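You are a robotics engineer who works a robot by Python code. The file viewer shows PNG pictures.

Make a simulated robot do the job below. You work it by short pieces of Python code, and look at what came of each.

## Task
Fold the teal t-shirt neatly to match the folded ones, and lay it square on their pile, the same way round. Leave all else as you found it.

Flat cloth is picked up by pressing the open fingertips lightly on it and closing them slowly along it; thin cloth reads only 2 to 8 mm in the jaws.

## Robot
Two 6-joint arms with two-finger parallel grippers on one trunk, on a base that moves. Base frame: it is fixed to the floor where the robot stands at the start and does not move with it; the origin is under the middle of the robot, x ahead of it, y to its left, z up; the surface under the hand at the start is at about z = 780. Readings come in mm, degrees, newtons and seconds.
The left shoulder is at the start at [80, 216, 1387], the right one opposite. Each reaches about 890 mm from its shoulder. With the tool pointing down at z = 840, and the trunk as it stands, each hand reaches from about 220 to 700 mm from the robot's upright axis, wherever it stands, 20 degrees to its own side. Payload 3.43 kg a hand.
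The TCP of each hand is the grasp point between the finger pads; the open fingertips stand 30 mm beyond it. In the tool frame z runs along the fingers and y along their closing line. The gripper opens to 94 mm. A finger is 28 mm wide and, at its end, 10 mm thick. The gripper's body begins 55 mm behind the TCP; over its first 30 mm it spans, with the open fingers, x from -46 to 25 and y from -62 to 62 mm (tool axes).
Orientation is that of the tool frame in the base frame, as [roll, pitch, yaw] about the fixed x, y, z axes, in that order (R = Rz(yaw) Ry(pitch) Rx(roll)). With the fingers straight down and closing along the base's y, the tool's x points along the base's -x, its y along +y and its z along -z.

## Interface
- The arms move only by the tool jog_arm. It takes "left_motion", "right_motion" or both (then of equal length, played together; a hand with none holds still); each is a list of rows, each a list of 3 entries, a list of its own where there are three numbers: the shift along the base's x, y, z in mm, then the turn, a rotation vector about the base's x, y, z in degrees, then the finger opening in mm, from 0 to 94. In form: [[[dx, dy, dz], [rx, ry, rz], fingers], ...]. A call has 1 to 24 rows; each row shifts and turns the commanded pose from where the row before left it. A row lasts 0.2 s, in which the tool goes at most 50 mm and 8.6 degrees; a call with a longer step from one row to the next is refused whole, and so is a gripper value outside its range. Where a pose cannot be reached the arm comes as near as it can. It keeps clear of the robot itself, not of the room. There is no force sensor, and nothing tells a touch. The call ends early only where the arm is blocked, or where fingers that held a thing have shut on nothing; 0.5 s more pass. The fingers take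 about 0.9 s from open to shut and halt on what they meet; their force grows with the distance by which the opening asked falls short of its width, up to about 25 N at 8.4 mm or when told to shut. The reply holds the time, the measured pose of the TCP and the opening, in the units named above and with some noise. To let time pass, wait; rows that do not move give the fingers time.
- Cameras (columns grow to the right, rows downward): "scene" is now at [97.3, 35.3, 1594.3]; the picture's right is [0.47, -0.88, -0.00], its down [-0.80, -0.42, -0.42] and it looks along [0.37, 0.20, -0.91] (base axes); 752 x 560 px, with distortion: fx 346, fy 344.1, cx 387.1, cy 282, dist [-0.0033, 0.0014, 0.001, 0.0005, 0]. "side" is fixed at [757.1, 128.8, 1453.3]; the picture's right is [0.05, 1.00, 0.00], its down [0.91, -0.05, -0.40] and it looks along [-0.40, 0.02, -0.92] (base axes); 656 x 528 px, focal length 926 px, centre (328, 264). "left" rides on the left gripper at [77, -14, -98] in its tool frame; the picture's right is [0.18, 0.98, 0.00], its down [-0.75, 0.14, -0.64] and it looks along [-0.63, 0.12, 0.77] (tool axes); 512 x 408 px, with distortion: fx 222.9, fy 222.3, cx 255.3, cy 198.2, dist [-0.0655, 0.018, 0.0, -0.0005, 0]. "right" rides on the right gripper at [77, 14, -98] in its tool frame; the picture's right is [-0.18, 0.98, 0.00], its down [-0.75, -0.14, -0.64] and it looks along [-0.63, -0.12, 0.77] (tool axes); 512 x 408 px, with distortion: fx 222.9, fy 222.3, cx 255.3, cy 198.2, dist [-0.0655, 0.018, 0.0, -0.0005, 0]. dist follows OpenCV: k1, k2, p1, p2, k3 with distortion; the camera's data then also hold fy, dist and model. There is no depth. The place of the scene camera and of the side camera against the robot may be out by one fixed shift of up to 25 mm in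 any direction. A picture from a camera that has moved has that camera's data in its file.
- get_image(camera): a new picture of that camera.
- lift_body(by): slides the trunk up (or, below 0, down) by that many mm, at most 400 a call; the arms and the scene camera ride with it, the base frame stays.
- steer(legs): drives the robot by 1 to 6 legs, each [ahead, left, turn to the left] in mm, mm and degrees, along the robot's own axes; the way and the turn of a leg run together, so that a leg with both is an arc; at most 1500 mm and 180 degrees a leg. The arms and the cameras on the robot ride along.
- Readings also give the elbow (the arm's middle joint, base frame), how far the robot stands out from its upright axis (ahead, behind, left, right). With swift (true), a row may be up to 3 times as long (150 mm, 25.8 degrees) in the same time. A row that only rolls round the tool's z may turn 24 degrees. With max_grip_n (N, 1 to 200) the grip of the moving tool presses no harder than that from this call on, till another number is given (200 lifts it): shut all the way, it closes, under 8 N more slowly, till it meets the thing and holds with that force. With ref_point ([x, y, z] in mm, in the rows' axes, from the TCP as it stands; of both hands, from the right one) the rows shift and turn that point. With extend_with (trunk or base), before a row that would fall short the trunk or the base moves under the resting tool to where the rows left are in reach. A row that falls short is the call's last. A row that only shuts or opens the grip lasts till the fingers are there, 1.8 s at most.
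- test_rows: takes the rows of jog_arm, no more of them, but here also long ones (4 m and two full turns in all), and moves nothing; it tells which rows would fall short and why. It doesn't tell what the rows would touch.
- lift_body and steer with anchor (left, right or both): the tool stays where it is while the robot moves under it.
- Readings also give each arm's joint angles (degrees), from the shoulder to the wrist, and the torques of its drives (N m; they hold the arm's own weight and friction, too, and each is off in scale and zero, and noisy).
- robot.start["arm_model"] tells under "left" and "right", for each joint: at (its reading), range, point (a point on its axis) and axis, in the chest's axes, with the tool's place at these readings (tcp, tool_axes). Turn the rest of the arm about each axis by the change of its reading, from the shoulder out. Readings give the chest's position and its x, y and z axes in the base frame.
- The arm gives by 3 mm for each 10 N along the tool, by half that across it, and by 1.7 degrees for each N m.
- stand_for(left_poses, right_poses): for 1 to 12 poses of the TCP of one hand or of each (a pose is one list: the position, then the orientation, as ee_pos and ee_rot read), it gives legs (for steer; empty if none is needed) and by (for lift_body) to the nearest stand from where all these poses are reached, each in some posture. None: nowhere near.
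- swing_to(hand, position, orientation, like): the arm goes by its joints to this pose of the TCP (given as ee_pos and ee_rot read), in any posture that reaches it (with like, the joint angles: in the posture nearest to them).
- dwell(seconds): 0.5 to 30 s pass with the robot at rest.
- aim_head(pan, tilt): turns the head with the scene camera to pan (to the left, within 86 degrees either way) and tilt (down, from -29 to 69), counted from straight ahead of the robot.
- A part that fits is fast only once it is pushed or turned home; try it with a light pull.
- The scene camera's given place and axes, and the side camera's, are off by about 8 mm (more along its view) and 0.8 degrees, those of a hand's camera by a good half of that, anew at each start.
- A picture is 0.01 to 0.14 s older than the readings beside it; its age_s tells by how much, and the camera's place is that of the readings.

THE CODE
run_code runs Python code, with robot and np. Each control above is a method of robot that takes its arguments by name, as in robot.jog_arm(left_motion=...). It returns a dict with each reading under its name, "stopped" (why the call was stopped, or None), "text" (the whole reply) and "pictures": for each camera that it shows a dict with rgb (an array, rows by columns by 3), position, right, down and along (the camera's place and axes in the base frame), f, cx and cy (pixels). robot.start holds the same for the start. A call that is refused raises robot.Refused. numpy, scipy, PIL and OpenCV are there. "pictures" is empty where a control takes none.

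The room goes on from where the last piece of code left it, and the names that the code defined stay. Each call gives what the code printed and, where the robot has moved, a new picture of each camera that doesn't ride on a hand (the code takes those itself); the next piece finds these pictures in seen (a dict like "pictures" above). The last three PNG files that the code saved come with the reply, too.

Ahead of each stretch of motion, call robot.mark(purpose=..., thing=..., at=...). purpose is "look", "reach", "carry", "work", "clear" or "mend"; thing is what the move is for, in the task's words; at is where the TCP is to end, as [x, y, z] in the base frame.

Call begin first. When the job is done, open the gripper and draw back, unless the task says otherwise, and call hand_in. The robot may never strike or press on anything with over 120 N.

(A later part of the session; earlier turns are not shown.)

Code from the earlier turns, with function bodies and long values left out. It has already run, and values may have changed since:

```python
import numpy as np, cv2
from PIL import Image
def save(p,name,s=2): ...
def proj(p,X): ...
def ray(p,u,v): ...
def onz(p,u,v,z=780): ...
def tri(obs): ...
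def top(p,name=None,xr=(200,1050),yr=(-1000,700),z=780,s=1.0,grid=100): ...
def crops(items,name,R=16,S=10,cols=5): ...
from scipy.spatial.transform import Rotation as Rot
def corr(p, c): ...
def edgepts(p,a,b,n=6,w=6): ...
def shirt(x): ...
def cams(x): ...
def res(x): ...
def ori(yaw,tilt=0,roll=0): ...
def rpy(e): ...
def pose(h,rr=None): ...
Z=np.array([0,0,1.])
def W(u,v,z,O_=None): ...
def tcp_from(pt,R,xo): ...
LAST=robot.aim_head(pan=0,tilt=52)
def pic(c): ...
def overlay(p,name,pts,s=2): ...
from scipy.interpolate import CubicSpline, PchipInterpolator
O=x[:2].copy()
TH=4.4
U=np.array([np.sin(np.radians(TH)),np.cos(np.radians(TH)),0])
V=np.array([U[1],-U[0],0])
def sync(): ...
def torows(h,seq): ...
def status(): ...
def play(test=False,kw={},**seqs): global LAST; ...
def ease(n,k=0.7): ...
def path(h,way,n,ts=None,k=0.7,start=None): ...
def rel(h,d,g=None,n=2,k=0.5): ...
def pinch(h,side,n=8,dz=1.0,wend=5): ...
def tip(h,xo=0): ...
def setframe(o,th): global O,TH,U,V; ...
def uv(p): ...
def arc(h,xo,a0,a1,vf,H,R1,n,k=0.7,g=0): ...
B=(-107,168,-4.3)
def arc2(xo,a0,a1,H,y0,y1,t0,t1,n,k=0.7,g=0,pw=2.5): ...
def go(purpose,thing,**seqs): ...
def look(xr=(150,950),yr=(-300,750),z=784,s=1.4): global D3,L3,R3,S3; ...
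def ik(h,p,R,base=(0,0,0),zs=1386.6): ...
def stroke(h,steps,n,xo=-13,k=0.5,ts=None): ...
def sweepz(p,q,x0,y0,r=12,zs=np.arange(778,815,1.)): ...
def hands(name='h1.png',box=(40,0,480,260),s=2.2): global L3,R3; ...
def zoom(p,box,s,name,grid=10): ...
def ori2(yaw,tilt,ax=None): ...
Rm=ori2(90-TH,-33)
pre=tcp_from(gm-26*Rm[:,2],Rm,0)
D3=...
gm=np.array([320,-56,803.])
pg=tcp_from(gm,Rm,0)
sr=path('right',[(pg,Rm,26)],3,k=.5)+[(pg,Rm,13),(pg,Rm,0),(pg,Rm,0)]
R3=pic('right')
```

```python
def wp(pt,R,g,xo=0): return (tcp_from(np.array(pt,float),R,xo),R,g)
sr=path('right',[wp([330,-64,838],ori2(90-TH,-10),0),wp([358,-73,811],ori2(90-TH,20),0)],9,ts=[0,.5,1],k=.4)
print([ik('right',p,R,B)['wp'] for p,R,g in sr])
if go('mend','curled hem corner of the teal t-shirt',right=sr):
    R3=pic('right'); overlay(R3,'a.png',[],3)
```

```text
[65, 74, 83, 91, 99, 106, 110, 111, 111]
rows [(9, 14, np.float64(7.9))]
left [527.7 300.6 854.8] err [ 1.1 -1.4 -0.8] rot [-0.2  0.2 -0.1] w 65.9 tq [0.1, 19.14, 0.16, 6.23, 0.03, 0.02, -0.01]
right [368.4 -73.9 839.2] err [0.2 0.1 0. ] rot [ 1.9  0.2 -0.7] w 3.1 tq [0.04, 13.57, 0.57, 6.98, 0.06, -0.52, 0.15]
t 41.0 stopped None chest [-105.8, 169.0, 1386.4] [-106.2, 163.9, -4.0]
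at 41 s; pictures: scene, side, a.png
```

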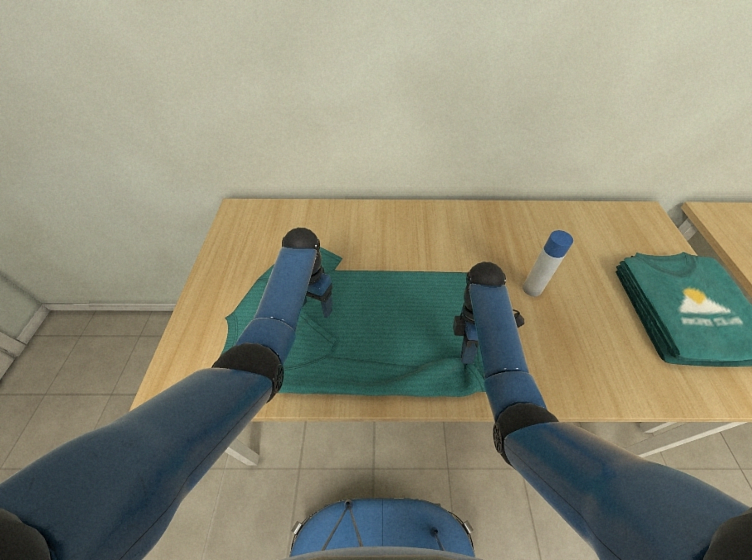

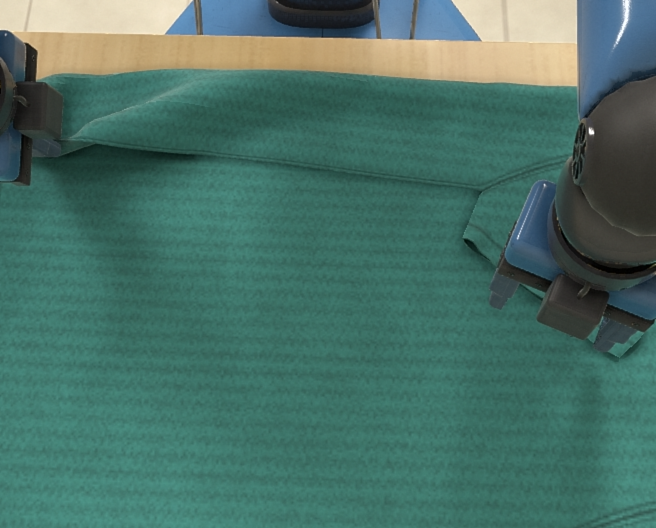

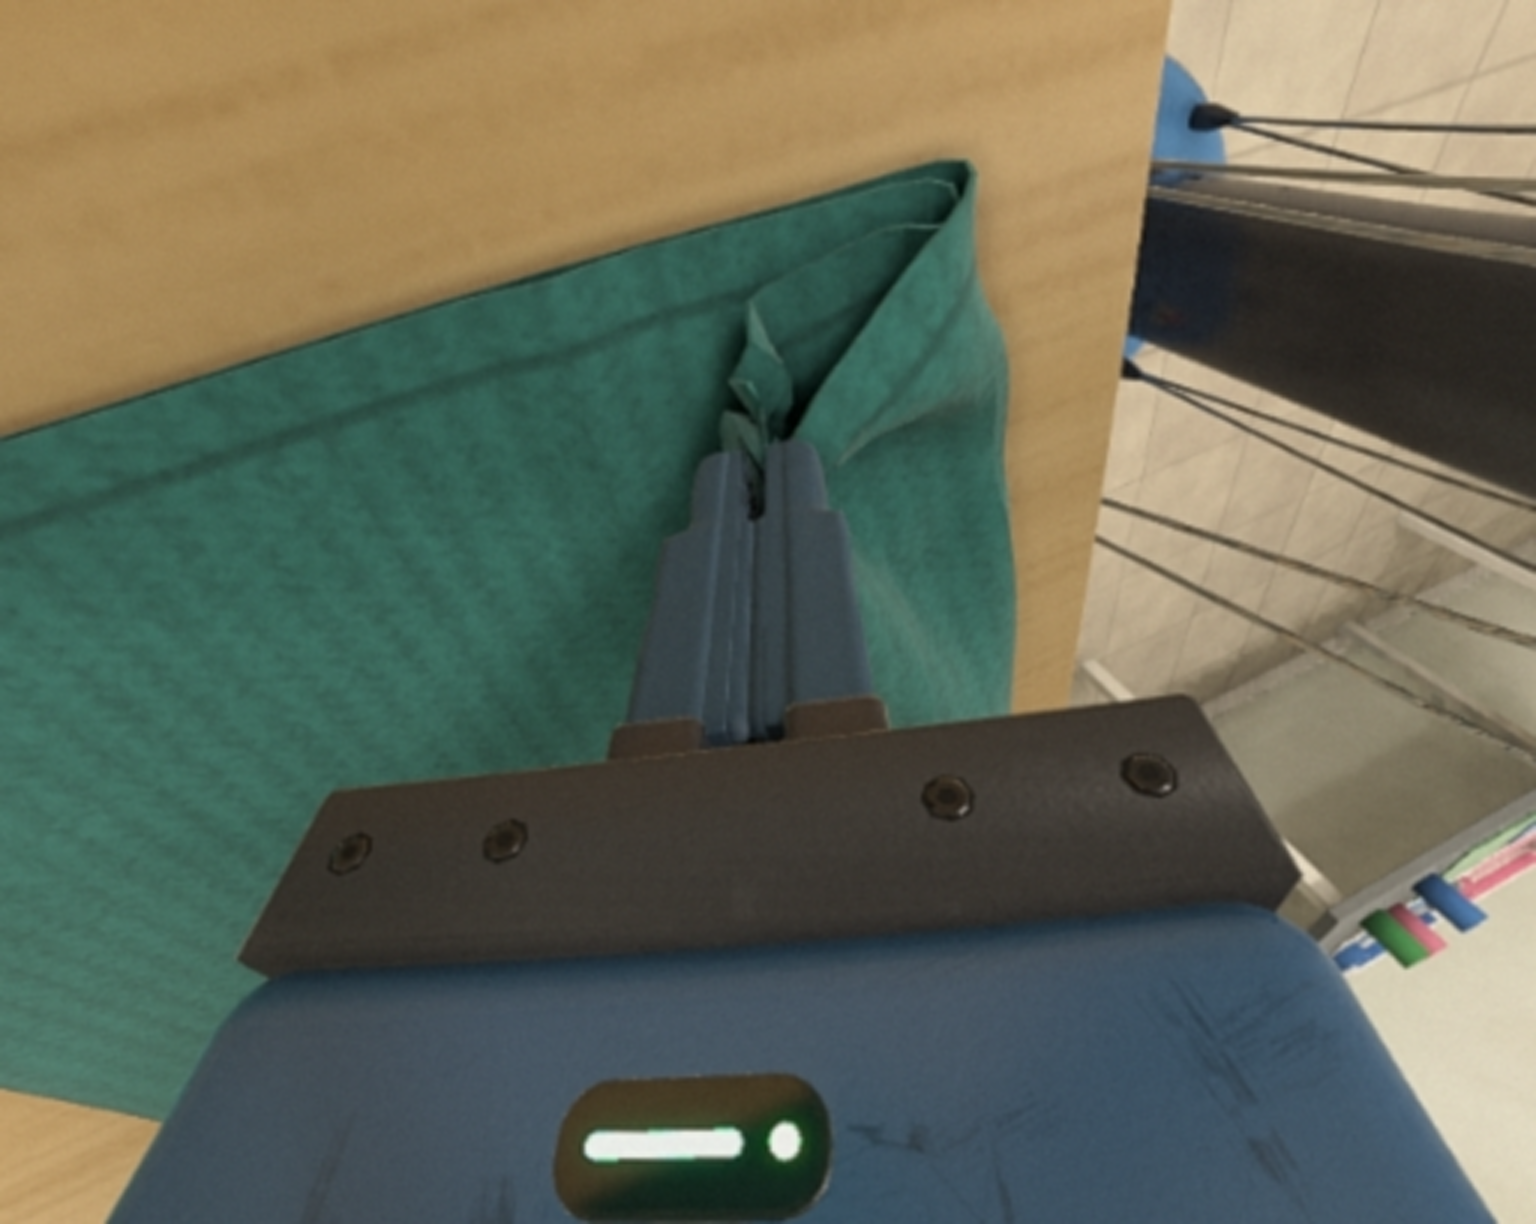

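```python
sr=path('right',[wp([364,-78,801],ori2(90-TH,20),0),wp([371,-80,800],ori2(90-TH,14),18),wp([385,-84,799],ori2(90-TH,6),24)],7,ts=[0,.3,.65,1],k=.4)
if go('mend','curled hem corner of the teal t-shirt',right=sr):
    R3=pic('right'); overlay(R3,'a.png',[],3)
```

```text
rows [(7, 6, np.float64(3.4))]
left [527.4 300.6 855.2] err [ 0.8 -1.4 -0.4] rot [-0.2  0.2 -0.1] w 65.9 tq [0.06, 18.68, 0.06, 6.49, -0.01, -0.02, 0.02]
right [387.7 -84.4 829.4] err [-0.4 -0.1  0.6] rot [ 1.8  0.  -0.2] w 23.8 tq [0.52, 12.42, 0.52, 7.78, 0.14, -0.11, 0.07]
t 42.7 stopped None chest [-106.5, 168.9, 1386.4] [-106.2, 163.9, -4.0]
at 43 s; pictures: scene, side, a.png
```

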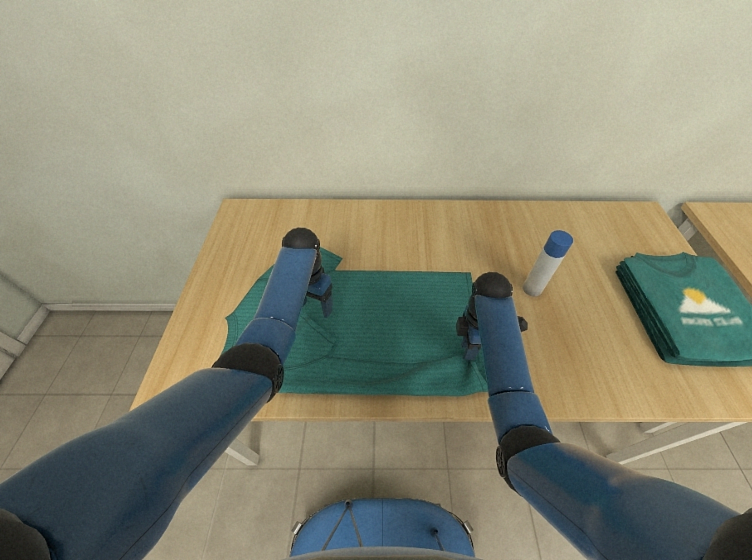

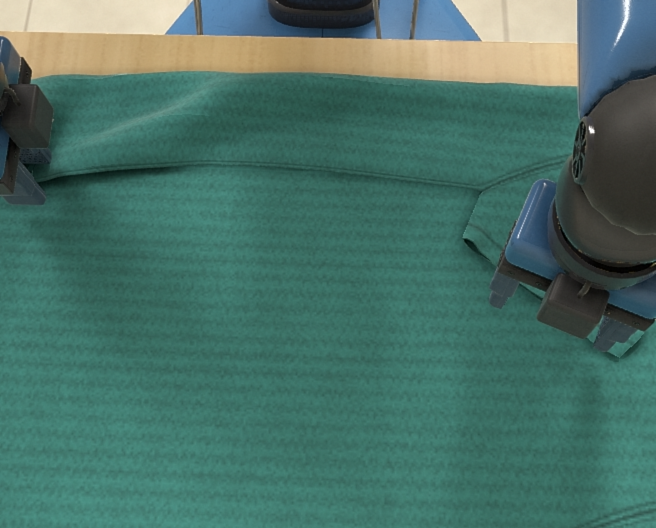

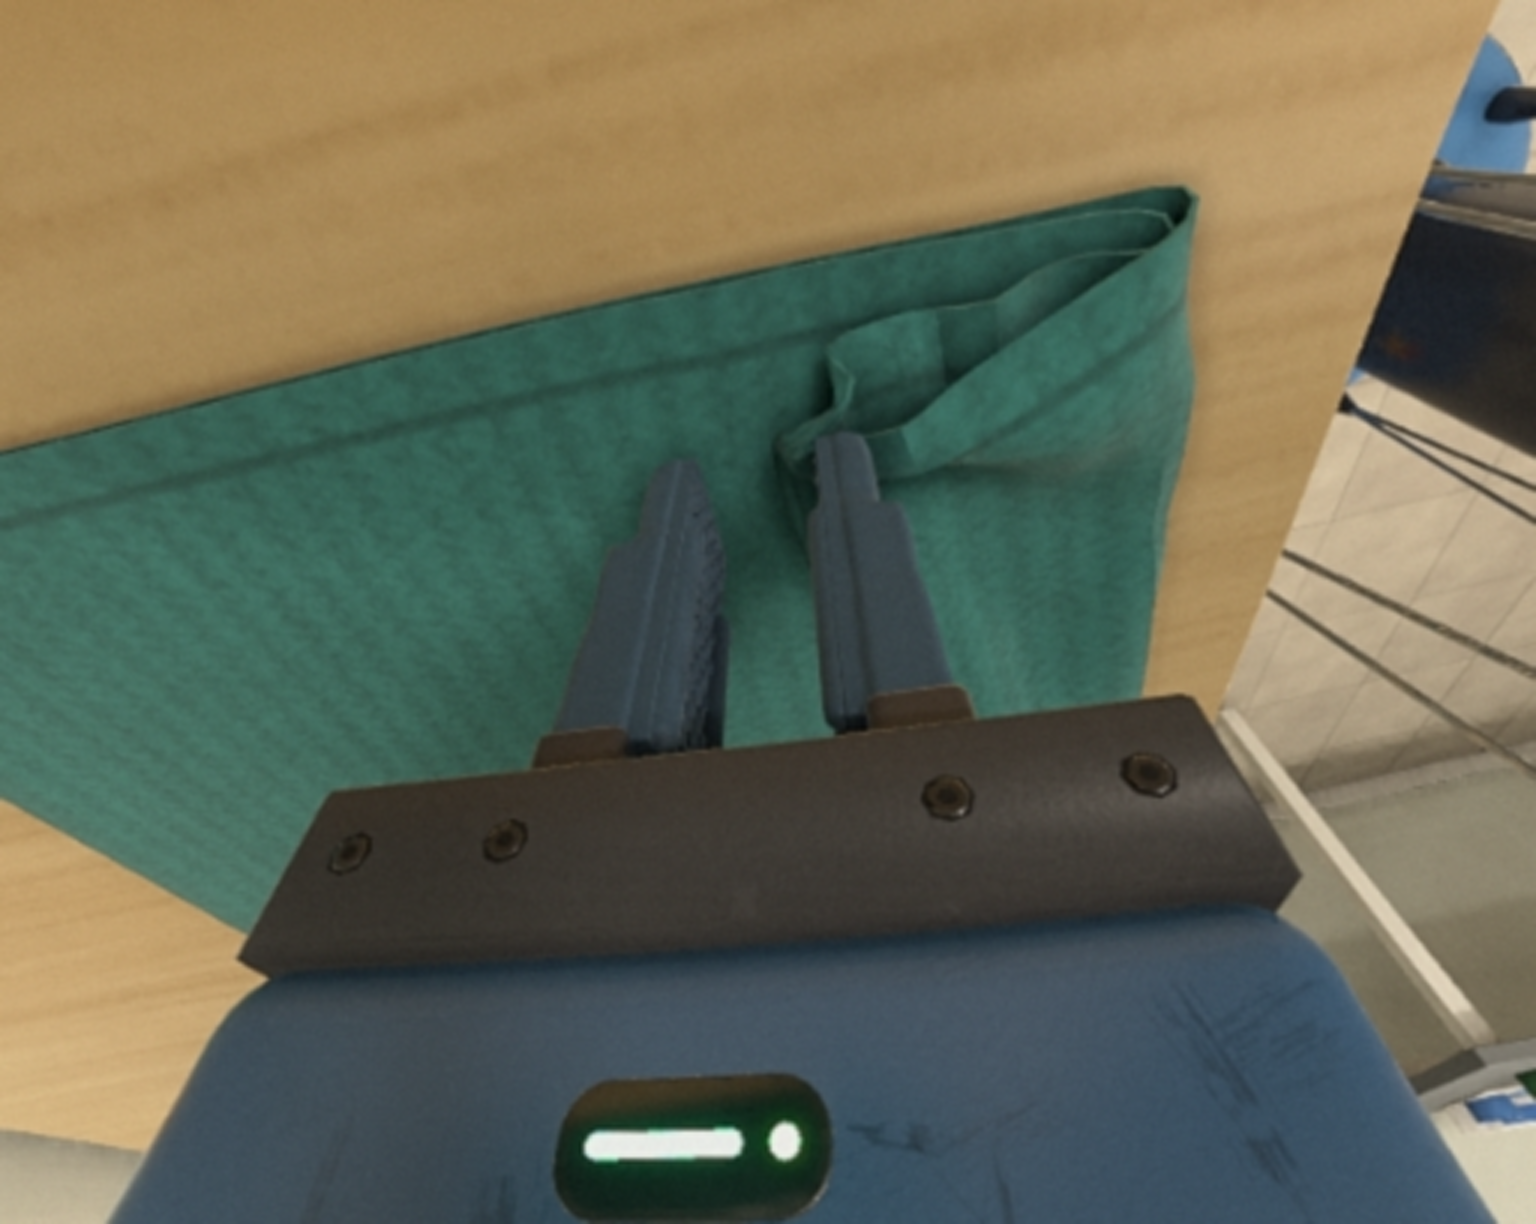

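```python
Rb=R3
sr=path('right',[wp([402,-88,806],ori2(90-TH,3),28),wp([425,-80,845],ori2(90-TH,-5),32)],4,ts=[0,.4,1],k=.4)
if go('clear','hem corner of the teal t-shirt',right=sr):
    R3=pic('right'); overlay(R3,'a.png',[],3); D3=pic('side'); zoom(D3,(0,50,220,220),6,'b.png'); top(R3,'c.png',xr=(250,450),yr=(-150,50),z=788,s=5,grid=20)
```

```text
rows [(4, 20, np.float64(3.9))]
left [527.4 300.7 855.2] err [ 0.8 -1.3 -0.4] rot [-0.2  0.2 -0.1] w 65.9 tq [-0.03, 18.63, 0.07, 6.65, 0.0, -0.02, 0.0]
right [421.5 -80.1 875.1] err [-0.9 -0.3  0.2] rot [1.9 0.  0.1] w 30.8 tq [0.21, 13.45, 0.73, 7.48, 0.23, -0.05, 0.1]
t 44.1 stopped None chest [-106.5, 169.1, 1386.4] [-106.2, 163.9, -4.0]
at 44 s; pictures: scene, side, a.png, b.png, c.png
```

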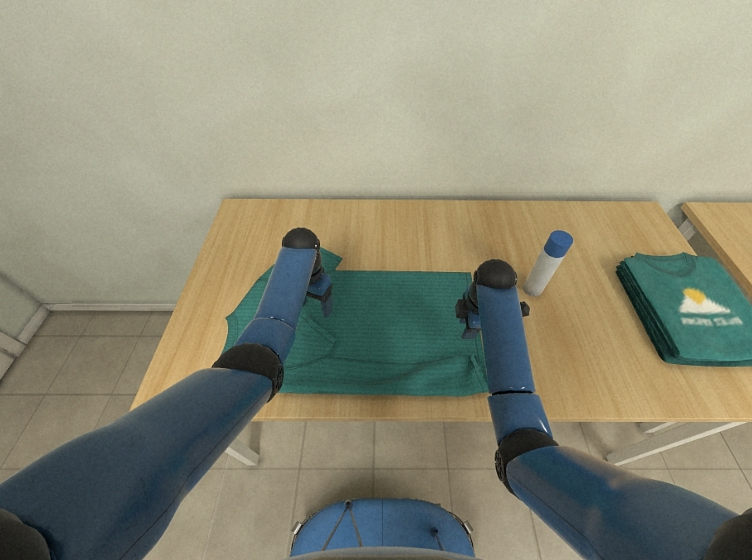

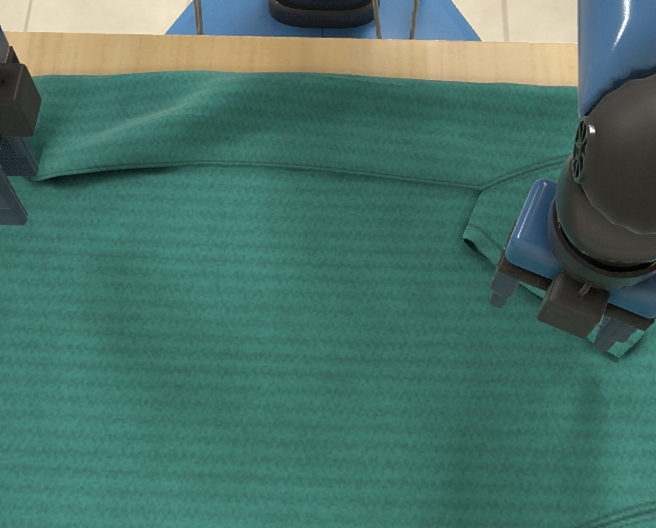

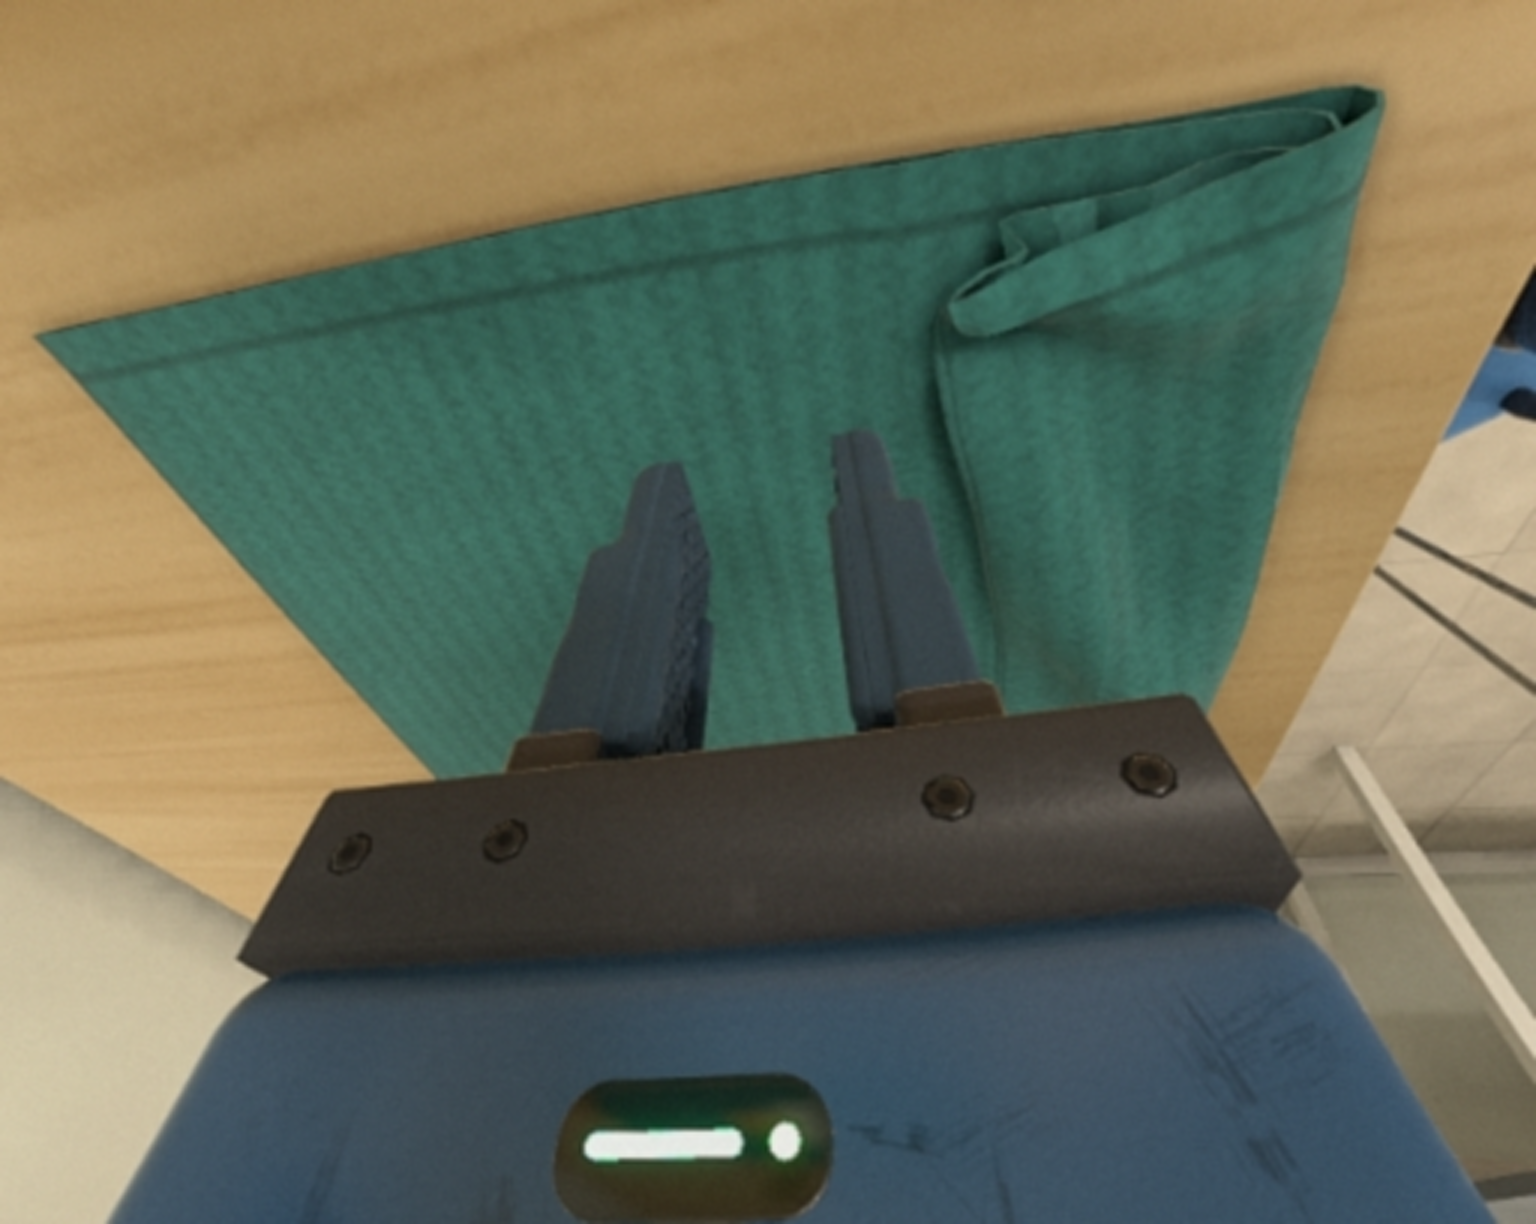

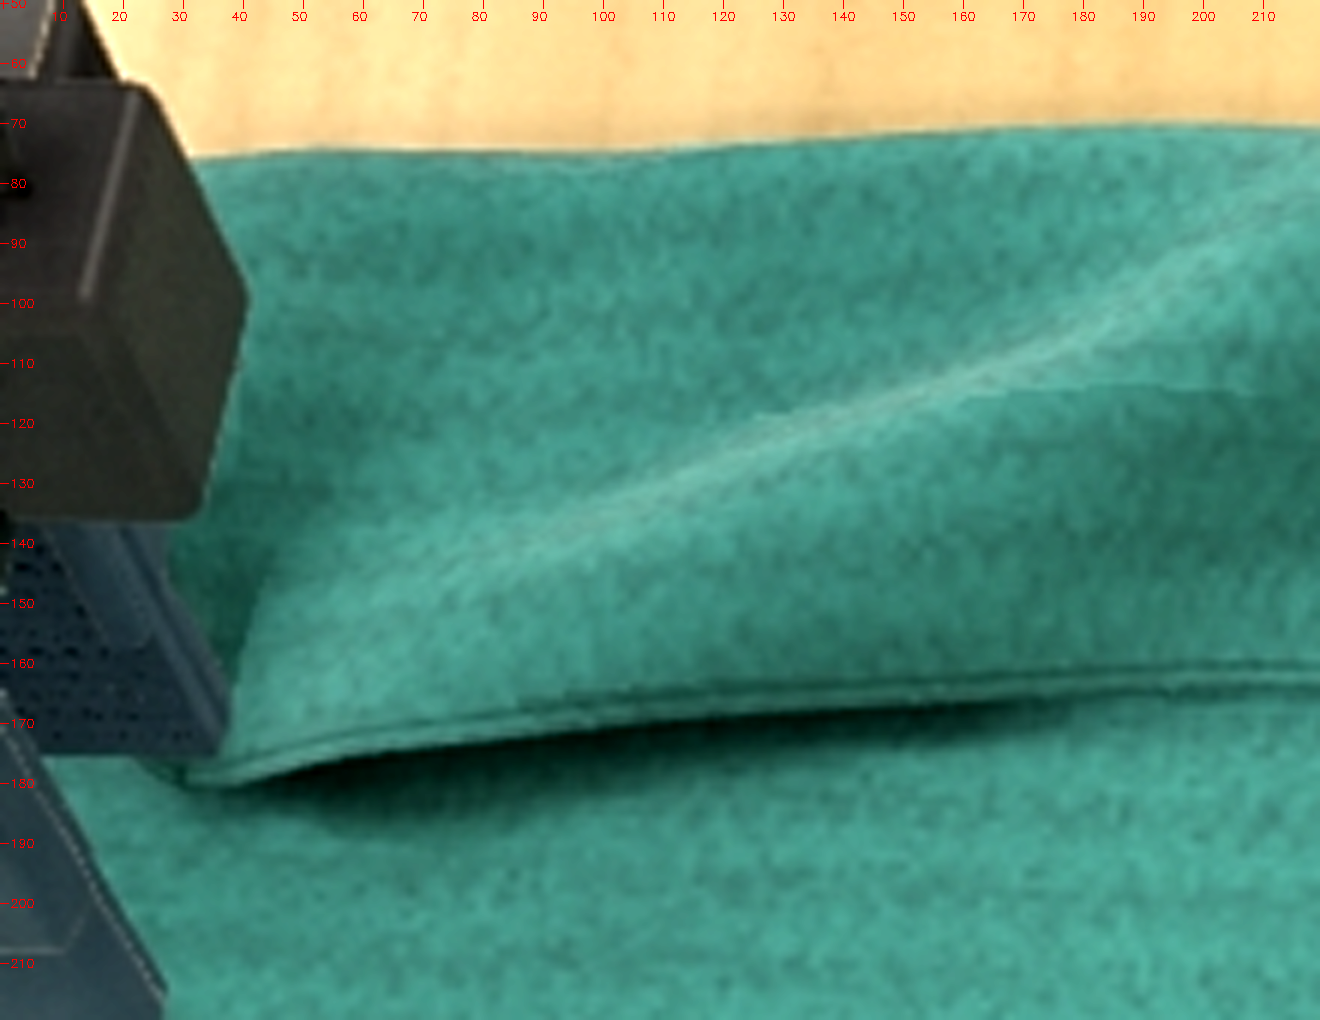

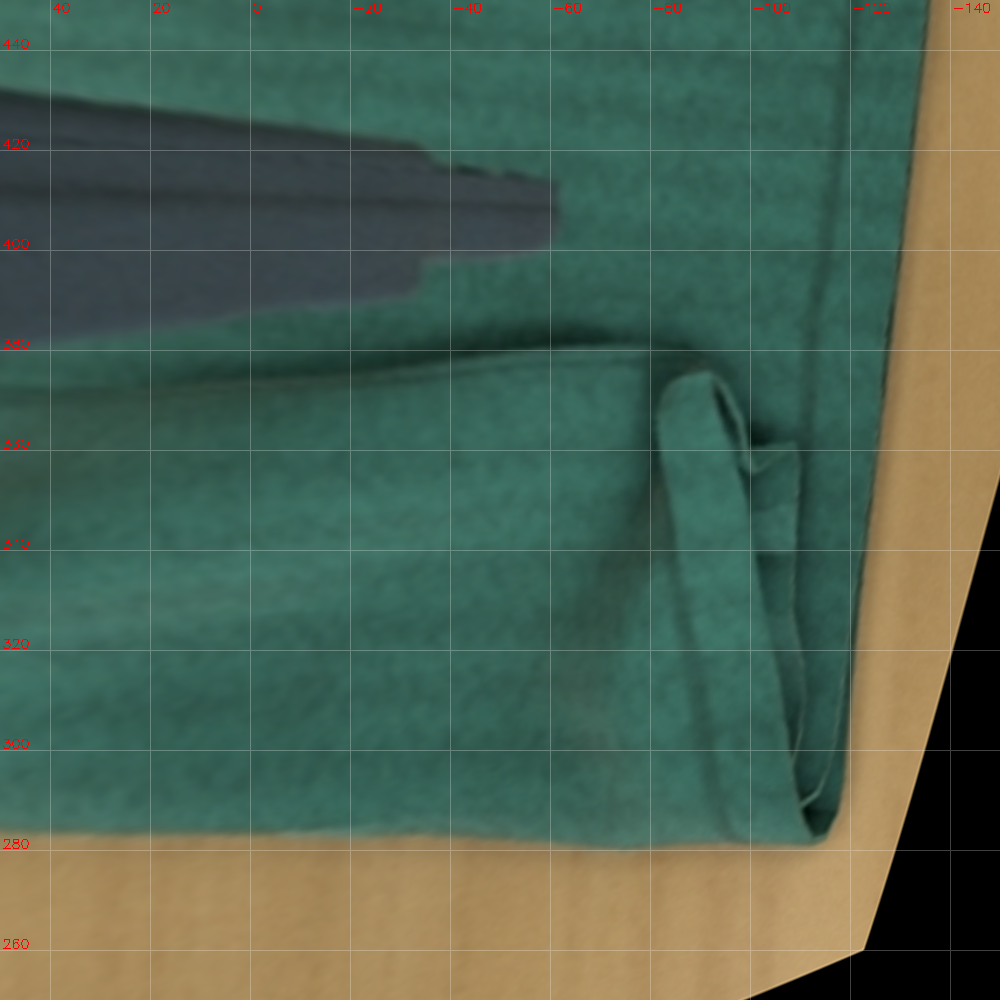

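```python
S3=pic('scene')
def topuv(p,name,ur=(-80,760),vr=(-200,420),z=785,s=2,grid=50):
    us=np.arange(ur[1],ur[0],-1/s); vs=np.arange(vr[1],vr[0],-1/s); Uu,Vv=np.meshgrid(us,vs)
    Wd=np.r_[O,z]+Uu[...,None]*U+Vv[...,None]*V
    q=np.nan_to_num(proj(p,Wd),nan=-10).astype(np.float32); im=cv2.remap(np.ascontiguousarray(p['rgb']),q[...,0],q[...,1],cv2.INTER_CUBIC); ov=im.copy()
    for v in range(int(np.ceil(vr[0]/grid))*grid,vr[1],grid):
        r=int((vr[1]-v)*s); cv2.line(ov,(0,r),(im.shape[1],r),(255,255,255),1)
        for a in (im,ov): cv2.putText(a,str(v),(2,r-2),0,0.45,(255,0,0),1)
    for u in range(int(np.ceil(ur[0]/grid))*grid,ur[1],grid):
        c=int((ur[1]-u)*s); cv2.line(ov,(c,0),(c,im.shape[0]),(255,255,255),1)
        for a in (im,ov): cv2.putText(a,str(u),(c+2,12),0,0.45,(255,0,0),1)
    im=cv2.addWeighted(im,0.78,ov,0.22,0)
    if name: Image.fromarray(im).save(name)
    return im
topuv(S3,'a.png'); topuv(pic('side'),'b.png',vr=(-200,100),z=787)
fT=np.array([836,357,782.]);fB=np.array([738,233,782.]); cd=(fB-fT)/np.linalg.norm(fB-fT); so=np.array([-cd[1],cd[0],0]); print(cd,so)
yawF=np.degrees(np.arctan2(-so[0],so[1])); print(yawF)
gL=fT+28*cd-19*so; gR=W(24,230,782); print(gL,uv(gL),gR)
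def show(h,seq,B,zs): print(h,[(q['D'],q.get('wp'),q.get('j5'),q.get('j7'),q.get('yaw')) for q in [ik(h,p,R,B,zs) for p,R,g in seq]])
for B2,zs in [((25,225,-20),1260),((30,215,-22),1250),((30,215,-22),1270)]:
    show('left',[wp(gL,ori(yawF),0),wp(gL+Z*25,ori(yawF),0),wp(W(515,240,930),ori2(yawF+15,-25),0),wp(W(515,144,975),ori2(yawF+30,-42),0),wp(W(515,30,940),ori2(yawF+48,-42),0),wp(W(515,-45,800),ori2(yawF+62,-25),0)],B2,zs)
    show('right',[wp(gR,ori(90-TH),0),wp(gR+Z*25,ori(90-TH),0),wp(W(24,144,855),ori2(90-TH,-25),0),wp(W(24,72,800),ori2(90-TH,-40),0),wp(W(24,40,795),ori2(90-TH,-10),0)],B2,zs)
```

```text
[-0.6 -0.8  0. ] [ 0.8 -0.6  0. ]
-128.32011393677743
[803.7 346.8 782. ] [513.3 353.  782. ] [ 635.2 -128.8  782. ]
left [(677, 84, 0, 123, 15), (669, 91, 0, 123, 15), (436, 111, 0, 109, 16), (288, 106, -1, 94, 16), (211, 95, -2, 77, 17), (282, 85, -1, 64, 18)]
right [(667, 89, 0, -96, 9), (659, 94, 0, -96, 9), (478, 98, 4, -97, 6), (422, 73, 8, -102, 3), (457, 108, 2, -99, 5)]
left [(663, 91, 0, 125, 18), (654, 96, 0, 125, 18), (422, 114, -1, 110, 20), (274, 109, -3, 95, 22), (196, 98, -6, 81, 26), (268, 86, -4, 70, 27)]
right [(665, 91, 0, -95, 11), (656, 96, 0, -95, 11), (475, 99, 3, -96, 9), (416, 74, 7, -100, 6), (452, 110, 2, -98, 8)]
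left [(670, 87, 0, 125, 18), (661, 92, 0, 125, 18), (428, 111, -1, 110, 20), (282, 104, -3, 96, 22), (210, 91, -6, 81, 26), (286, 82, -4, 71, 27)]
right [(672, 86, 0, -95, 11), (663, 92, 0, -95, 11), (483, 96, 3, -96, 9), (429, 71, 7, -100, 6), (463, 107, 1, -98, 8)]
at 44 s; pictures: a.png, b.png
```

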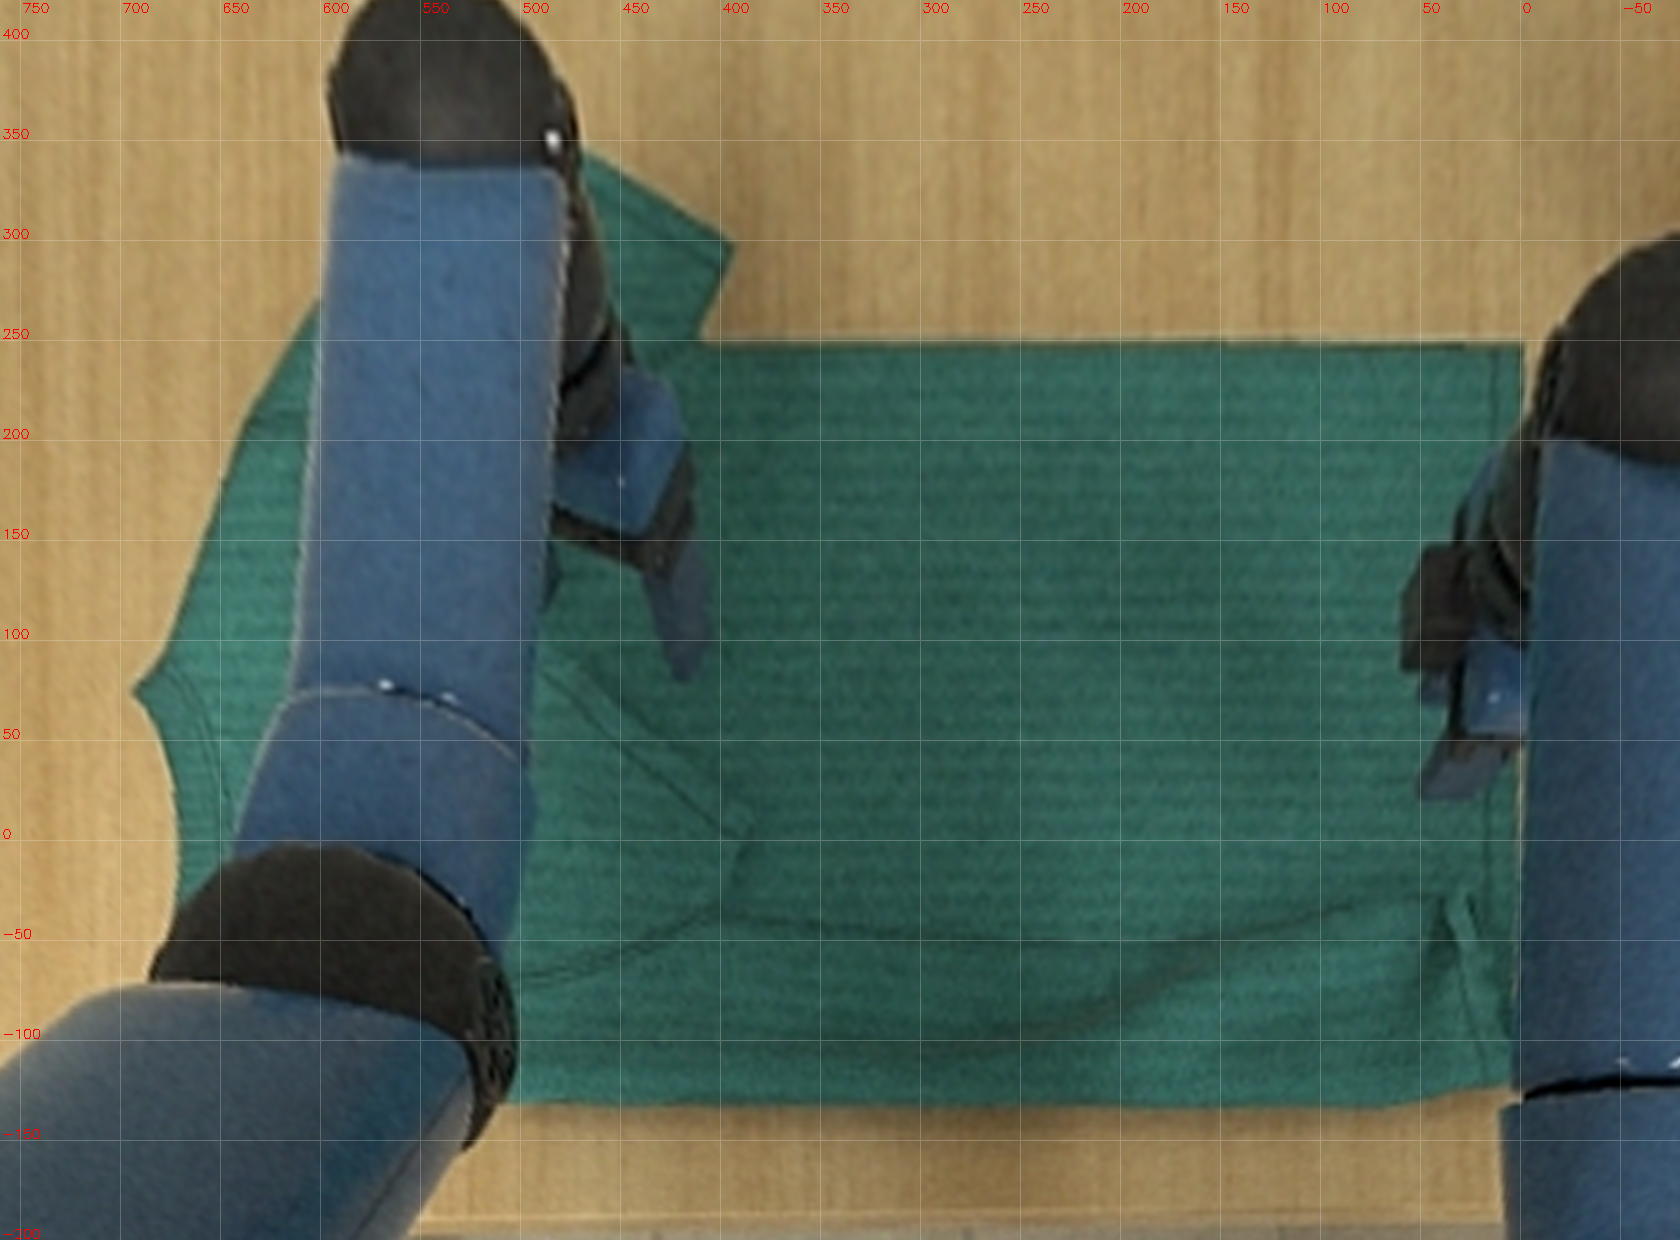

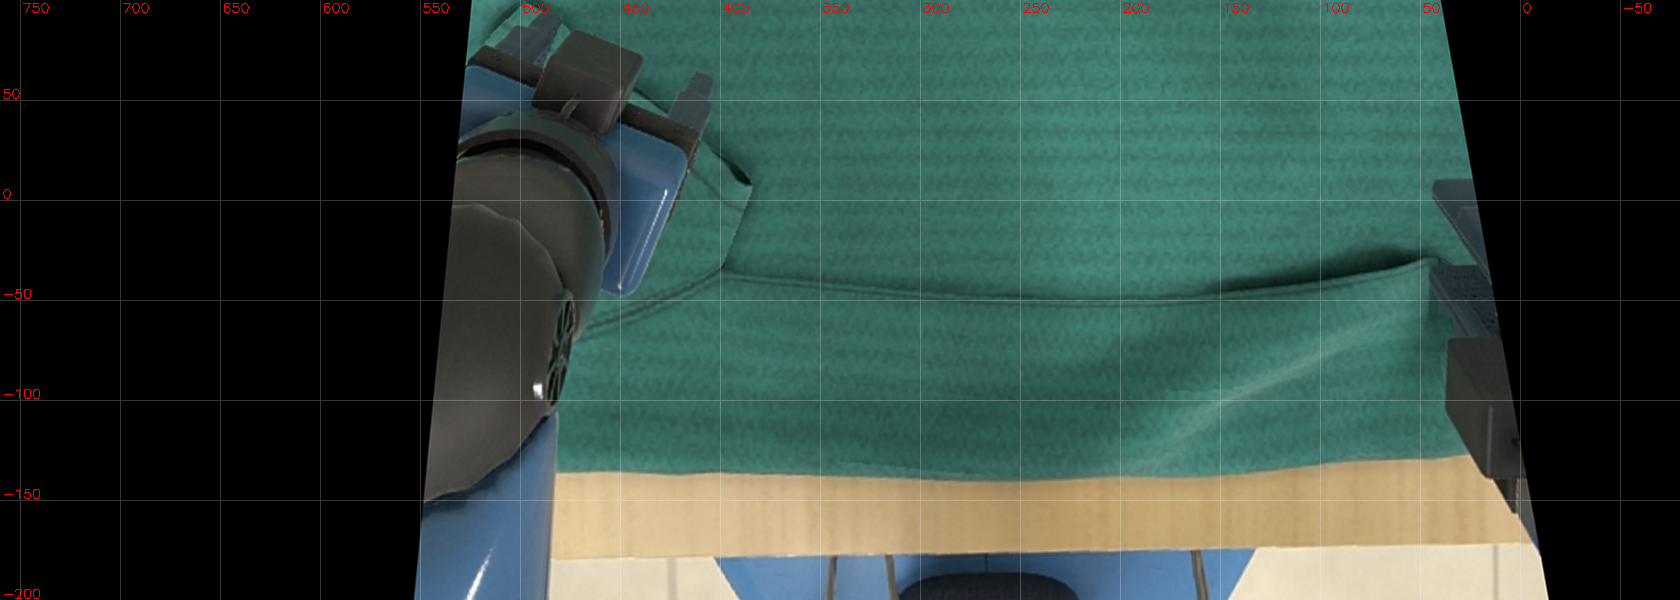

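```python
def arc3(a0,a1,H,y0,y1,tk,n,k=0.7,g=0):
    out=[]
    for t in ease(n,k):
        c=0.5-0.5*np.cos(np.pi*t); u=a0[0]+(a1[0]-a0[0])*t; v=a0[1]+(a1[1]-a0[1])*c
        z=a0[2]+(a1[2]-a0[2])*c+(H-(a0[2]+a1[2])/2)*np.sin(np.pi*t)
        R=ori2(y0+(y1-y0)*c,float(PchipInterpolator(np.linspace(0,1,len(tk)),tk)(t)))
        out.append((tcp_from(W(u,v,z),R,0),R,g))
    return out
fl=[wp(gL,ori(yawF),0),wp(gL+Z*20,ori(yawF),0)]+arc3([507,343,783],[507,-48,801],782+145,yawF,yawF+66,[0,-14,-33,-27,-30],20)
fr=[wp(gR,ori(90-TH),0),wp(gR+Z*20,ori(90-TH),0)]+arc3([24,219,783],[24,70,800],782+68,90-TH,90-TH,[0,-10,-25,-36,-40],20)
best=[]
for bx in (20,35,50):
  for by in (170,200,230,260):
    for hd in (-12,-17,-22,-27):
      for zs in (1280,1300,1320):
        m=1e9
        for h,sq in (('left',fl),('right',fr)):
          for p,R,g in sq[::2]:
            q=ik(h,p,R,(bx,by,hd),zs); m=min(m,(678-q['D']),q['D']-272,(113-q.get('wp',200))*4)
        best.append((m,bx,by,hd,zs))
best.sort(reverse=True); print(best[:14])
print(tri([(S3,348.3,501),(Rb,500,34)]),tri([(S3,434,531),(Rb,500,34)]))
```

```text
[(-2, 50, 170, -22, 1320), (-5, 50, 230, -22, 1320), (-5, 50, 200, -22, 1320), (-6, 50, 260, -22, 1320), (-7, 50, 260, -17, 1300), (-9, 35, 170, -22, 1300), (-11, 50, 230, -17, 1300), (-11, 50, 170, -17, 1300), (-13, 50, 200, -17, 1300), (-13, 35, 230, -22, 1300), (-13, 35, 200, -22, 1300), (-17, 50, 260, -22, 1300), (-17, 50, 170, -22, 1300), (-17, 20, 170, -22, 1280)]
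(array([ 65.9,  92.9, 621.7]), [array([60.9, 12.1]), array([-49.2, 105.9])]) (array([ 12.2,  -1.5, 571.3]), [array([15.8,  6.5]), array([-23.3,  30.1])])
at 44 s; pictures: none, as the robot has not moved
```

```python
def base_now():
    c=np.array(LAST['chest position']);a=np.array(LAST['chest axes'])[0]; return (c[0],c[1],np.degrees(np.arctan2(a[1],a[0]))),c[2]
def Rz(d): return Rot.from_euler('z',d,degrees=True).as_matrix()
def remap(w,Bfrom,zfrom,Bto,zto):
    M=Rz(Bto[2]-Bfrom[2]); return (M@(w[0]-[Bfrom[0],Bfrom[1],zfrom])+[Bto[0],Bto[1],zto],M@w[1],w[2])
def leg(Bto):
    B0,_=base_now(); dh=Bto[2]-B0[2]; d=Rz(-(B0[2]+dh/2))@np.array([Bto[0]-B0[0],Bto[1]-B0[1],0]); k=1/np.sinc(np.radians(dh)/2/np.pi)
    return [float(d[0]*k),float(d[1]*k),float(dh)]
B2=(28,215,-21); zs2=1252; B0,zs0=base_now(); print(B0,zs0,leg(B2))
hl=wp(gL+[-25,0,40],ori(yawF),28); hr=wp(gR+[-25,0,40],ori(90-TH),28)
wl=remap(hl,B2,zs2,B0,zs0); wr=remap(hr,B2,zs2,B0,zs0); print(wl[0],wr[0])
sl=path('left',[wl],13,k=.4); sr=path('right',[wr],13,k=.4)
show('left',sl[::2],B0,zs0);show('right',sr[::2],B0,zs0)
t=robot.test_rows(left_motion=torows('left',sl),right_motion=torows('right',sr))['text']; print(t)
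if 'every row' in t:
    robot.mark(purpose='reach',thing='far sleeve and hem corner of the teal t-shirt',at=[float(a) for a in gL+[0,0,30]])
    play(left=sl,right=sr)
    S4=pic('scene'); topuv(S4,'a.png')
    LAST=robot.steer(legs=[leg(B2)]); print(LAST['text'])
```

```text
(np.float64(-106.5), np.float64(169.1), np.float64(-4.330149790877521)) 1386.4 [121.592154687862, 74.53511571074496, -16.66985020912248]
[574.9 510.7 986.4] [549.9   6.8 986.4]
left [(639, 92, 1, 24, -3), (632, 94, 1, 39, 0), (626, 97, 1, 57, 4), (622, 100, 1, 77, 8), (623, 101, 1, 96, 12), (627, 102, 0, 113, 15), (631, 103, 0, 124, 17)]
right [(547, 98, 0, -88, 2), (555, 100, 0, -89, 3), (567, 102, 0, -90, 5), (582, 103, 0, -92, 6), (599, 104, 0, -93, 8), (615, 104, 0, -95, 9), (627, 104, 0, -96, 10)]
every row is in reach
rows [(13, 24, np.float64(8.0)), (13, 18, np.float64(1.6))]
left [575.5 510.  985.5] err [ 0.6 -0.7 -0.9] rot [-0.   0.2 -0.1] w 28.1 tq [-0.18, 20.93, 0.28, 6.69, -0.05, 0.1, 0.05]
right [549.6   6.  986.4] err [-0.3 -0.8 -0. ] rot [1.7 0.2 0.1] w 27.7 tq [-0.15, 20.79, 0.81, 7.36, -0.01, -0.12, 0.08]
t 47.9 stopped None chest [-106.3, 169.0, 1386.4] [-106.2, 163.9, -4.0]
t: 50.0
left_ee_pos: [776.6, 348.9, 986.7]
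left_ee_rot: [-179.9, 0.0, 51.7]
left_gripper_width: 28.1
left_joint angles: [17.0, 45.2, 0.0, 57.5, -0.1, -102.8, -124.5]
left_joint torques: [0.05, 20.82, 0.13, 6.92, 0.02, 0.14, 0.02]
left_elbow: [461.0, 370.0, 1158.0]
right_ee_pos: [609.3, -127.0, 988.1]
right_ee_rot: [-179.8, 1.7, -95.1]
right_gripper_width: 27.7
right_joint angles: [-9.4, 44.1, 0.0, 59.8, 1.7, -103.9, -95.9]
right_joint torques: [0.29, 19.51, 0.17, 8.14, 0.1, -0.1, 0.03]
right_elbow: [298.0, -70.0, 1152.0]
trunk travel left (down, up): [-718.0, 122.0]
robot x, y, heading: [28.5, 213.9, -20.8]
stands out: [720.0, 360.0, 490.0, 340.0]
chest position: [25.4, 215.3, 1386.4]
chest axes: [[0.9348, -0.3551, 0.0013], [0.3551, 0.9348, 0.0003], [-0.0013, 0.0002, 1.0]]
head pan, tilt: [-0.1, 52.0]
at 50 s; pictures: scene, side, a.png
```

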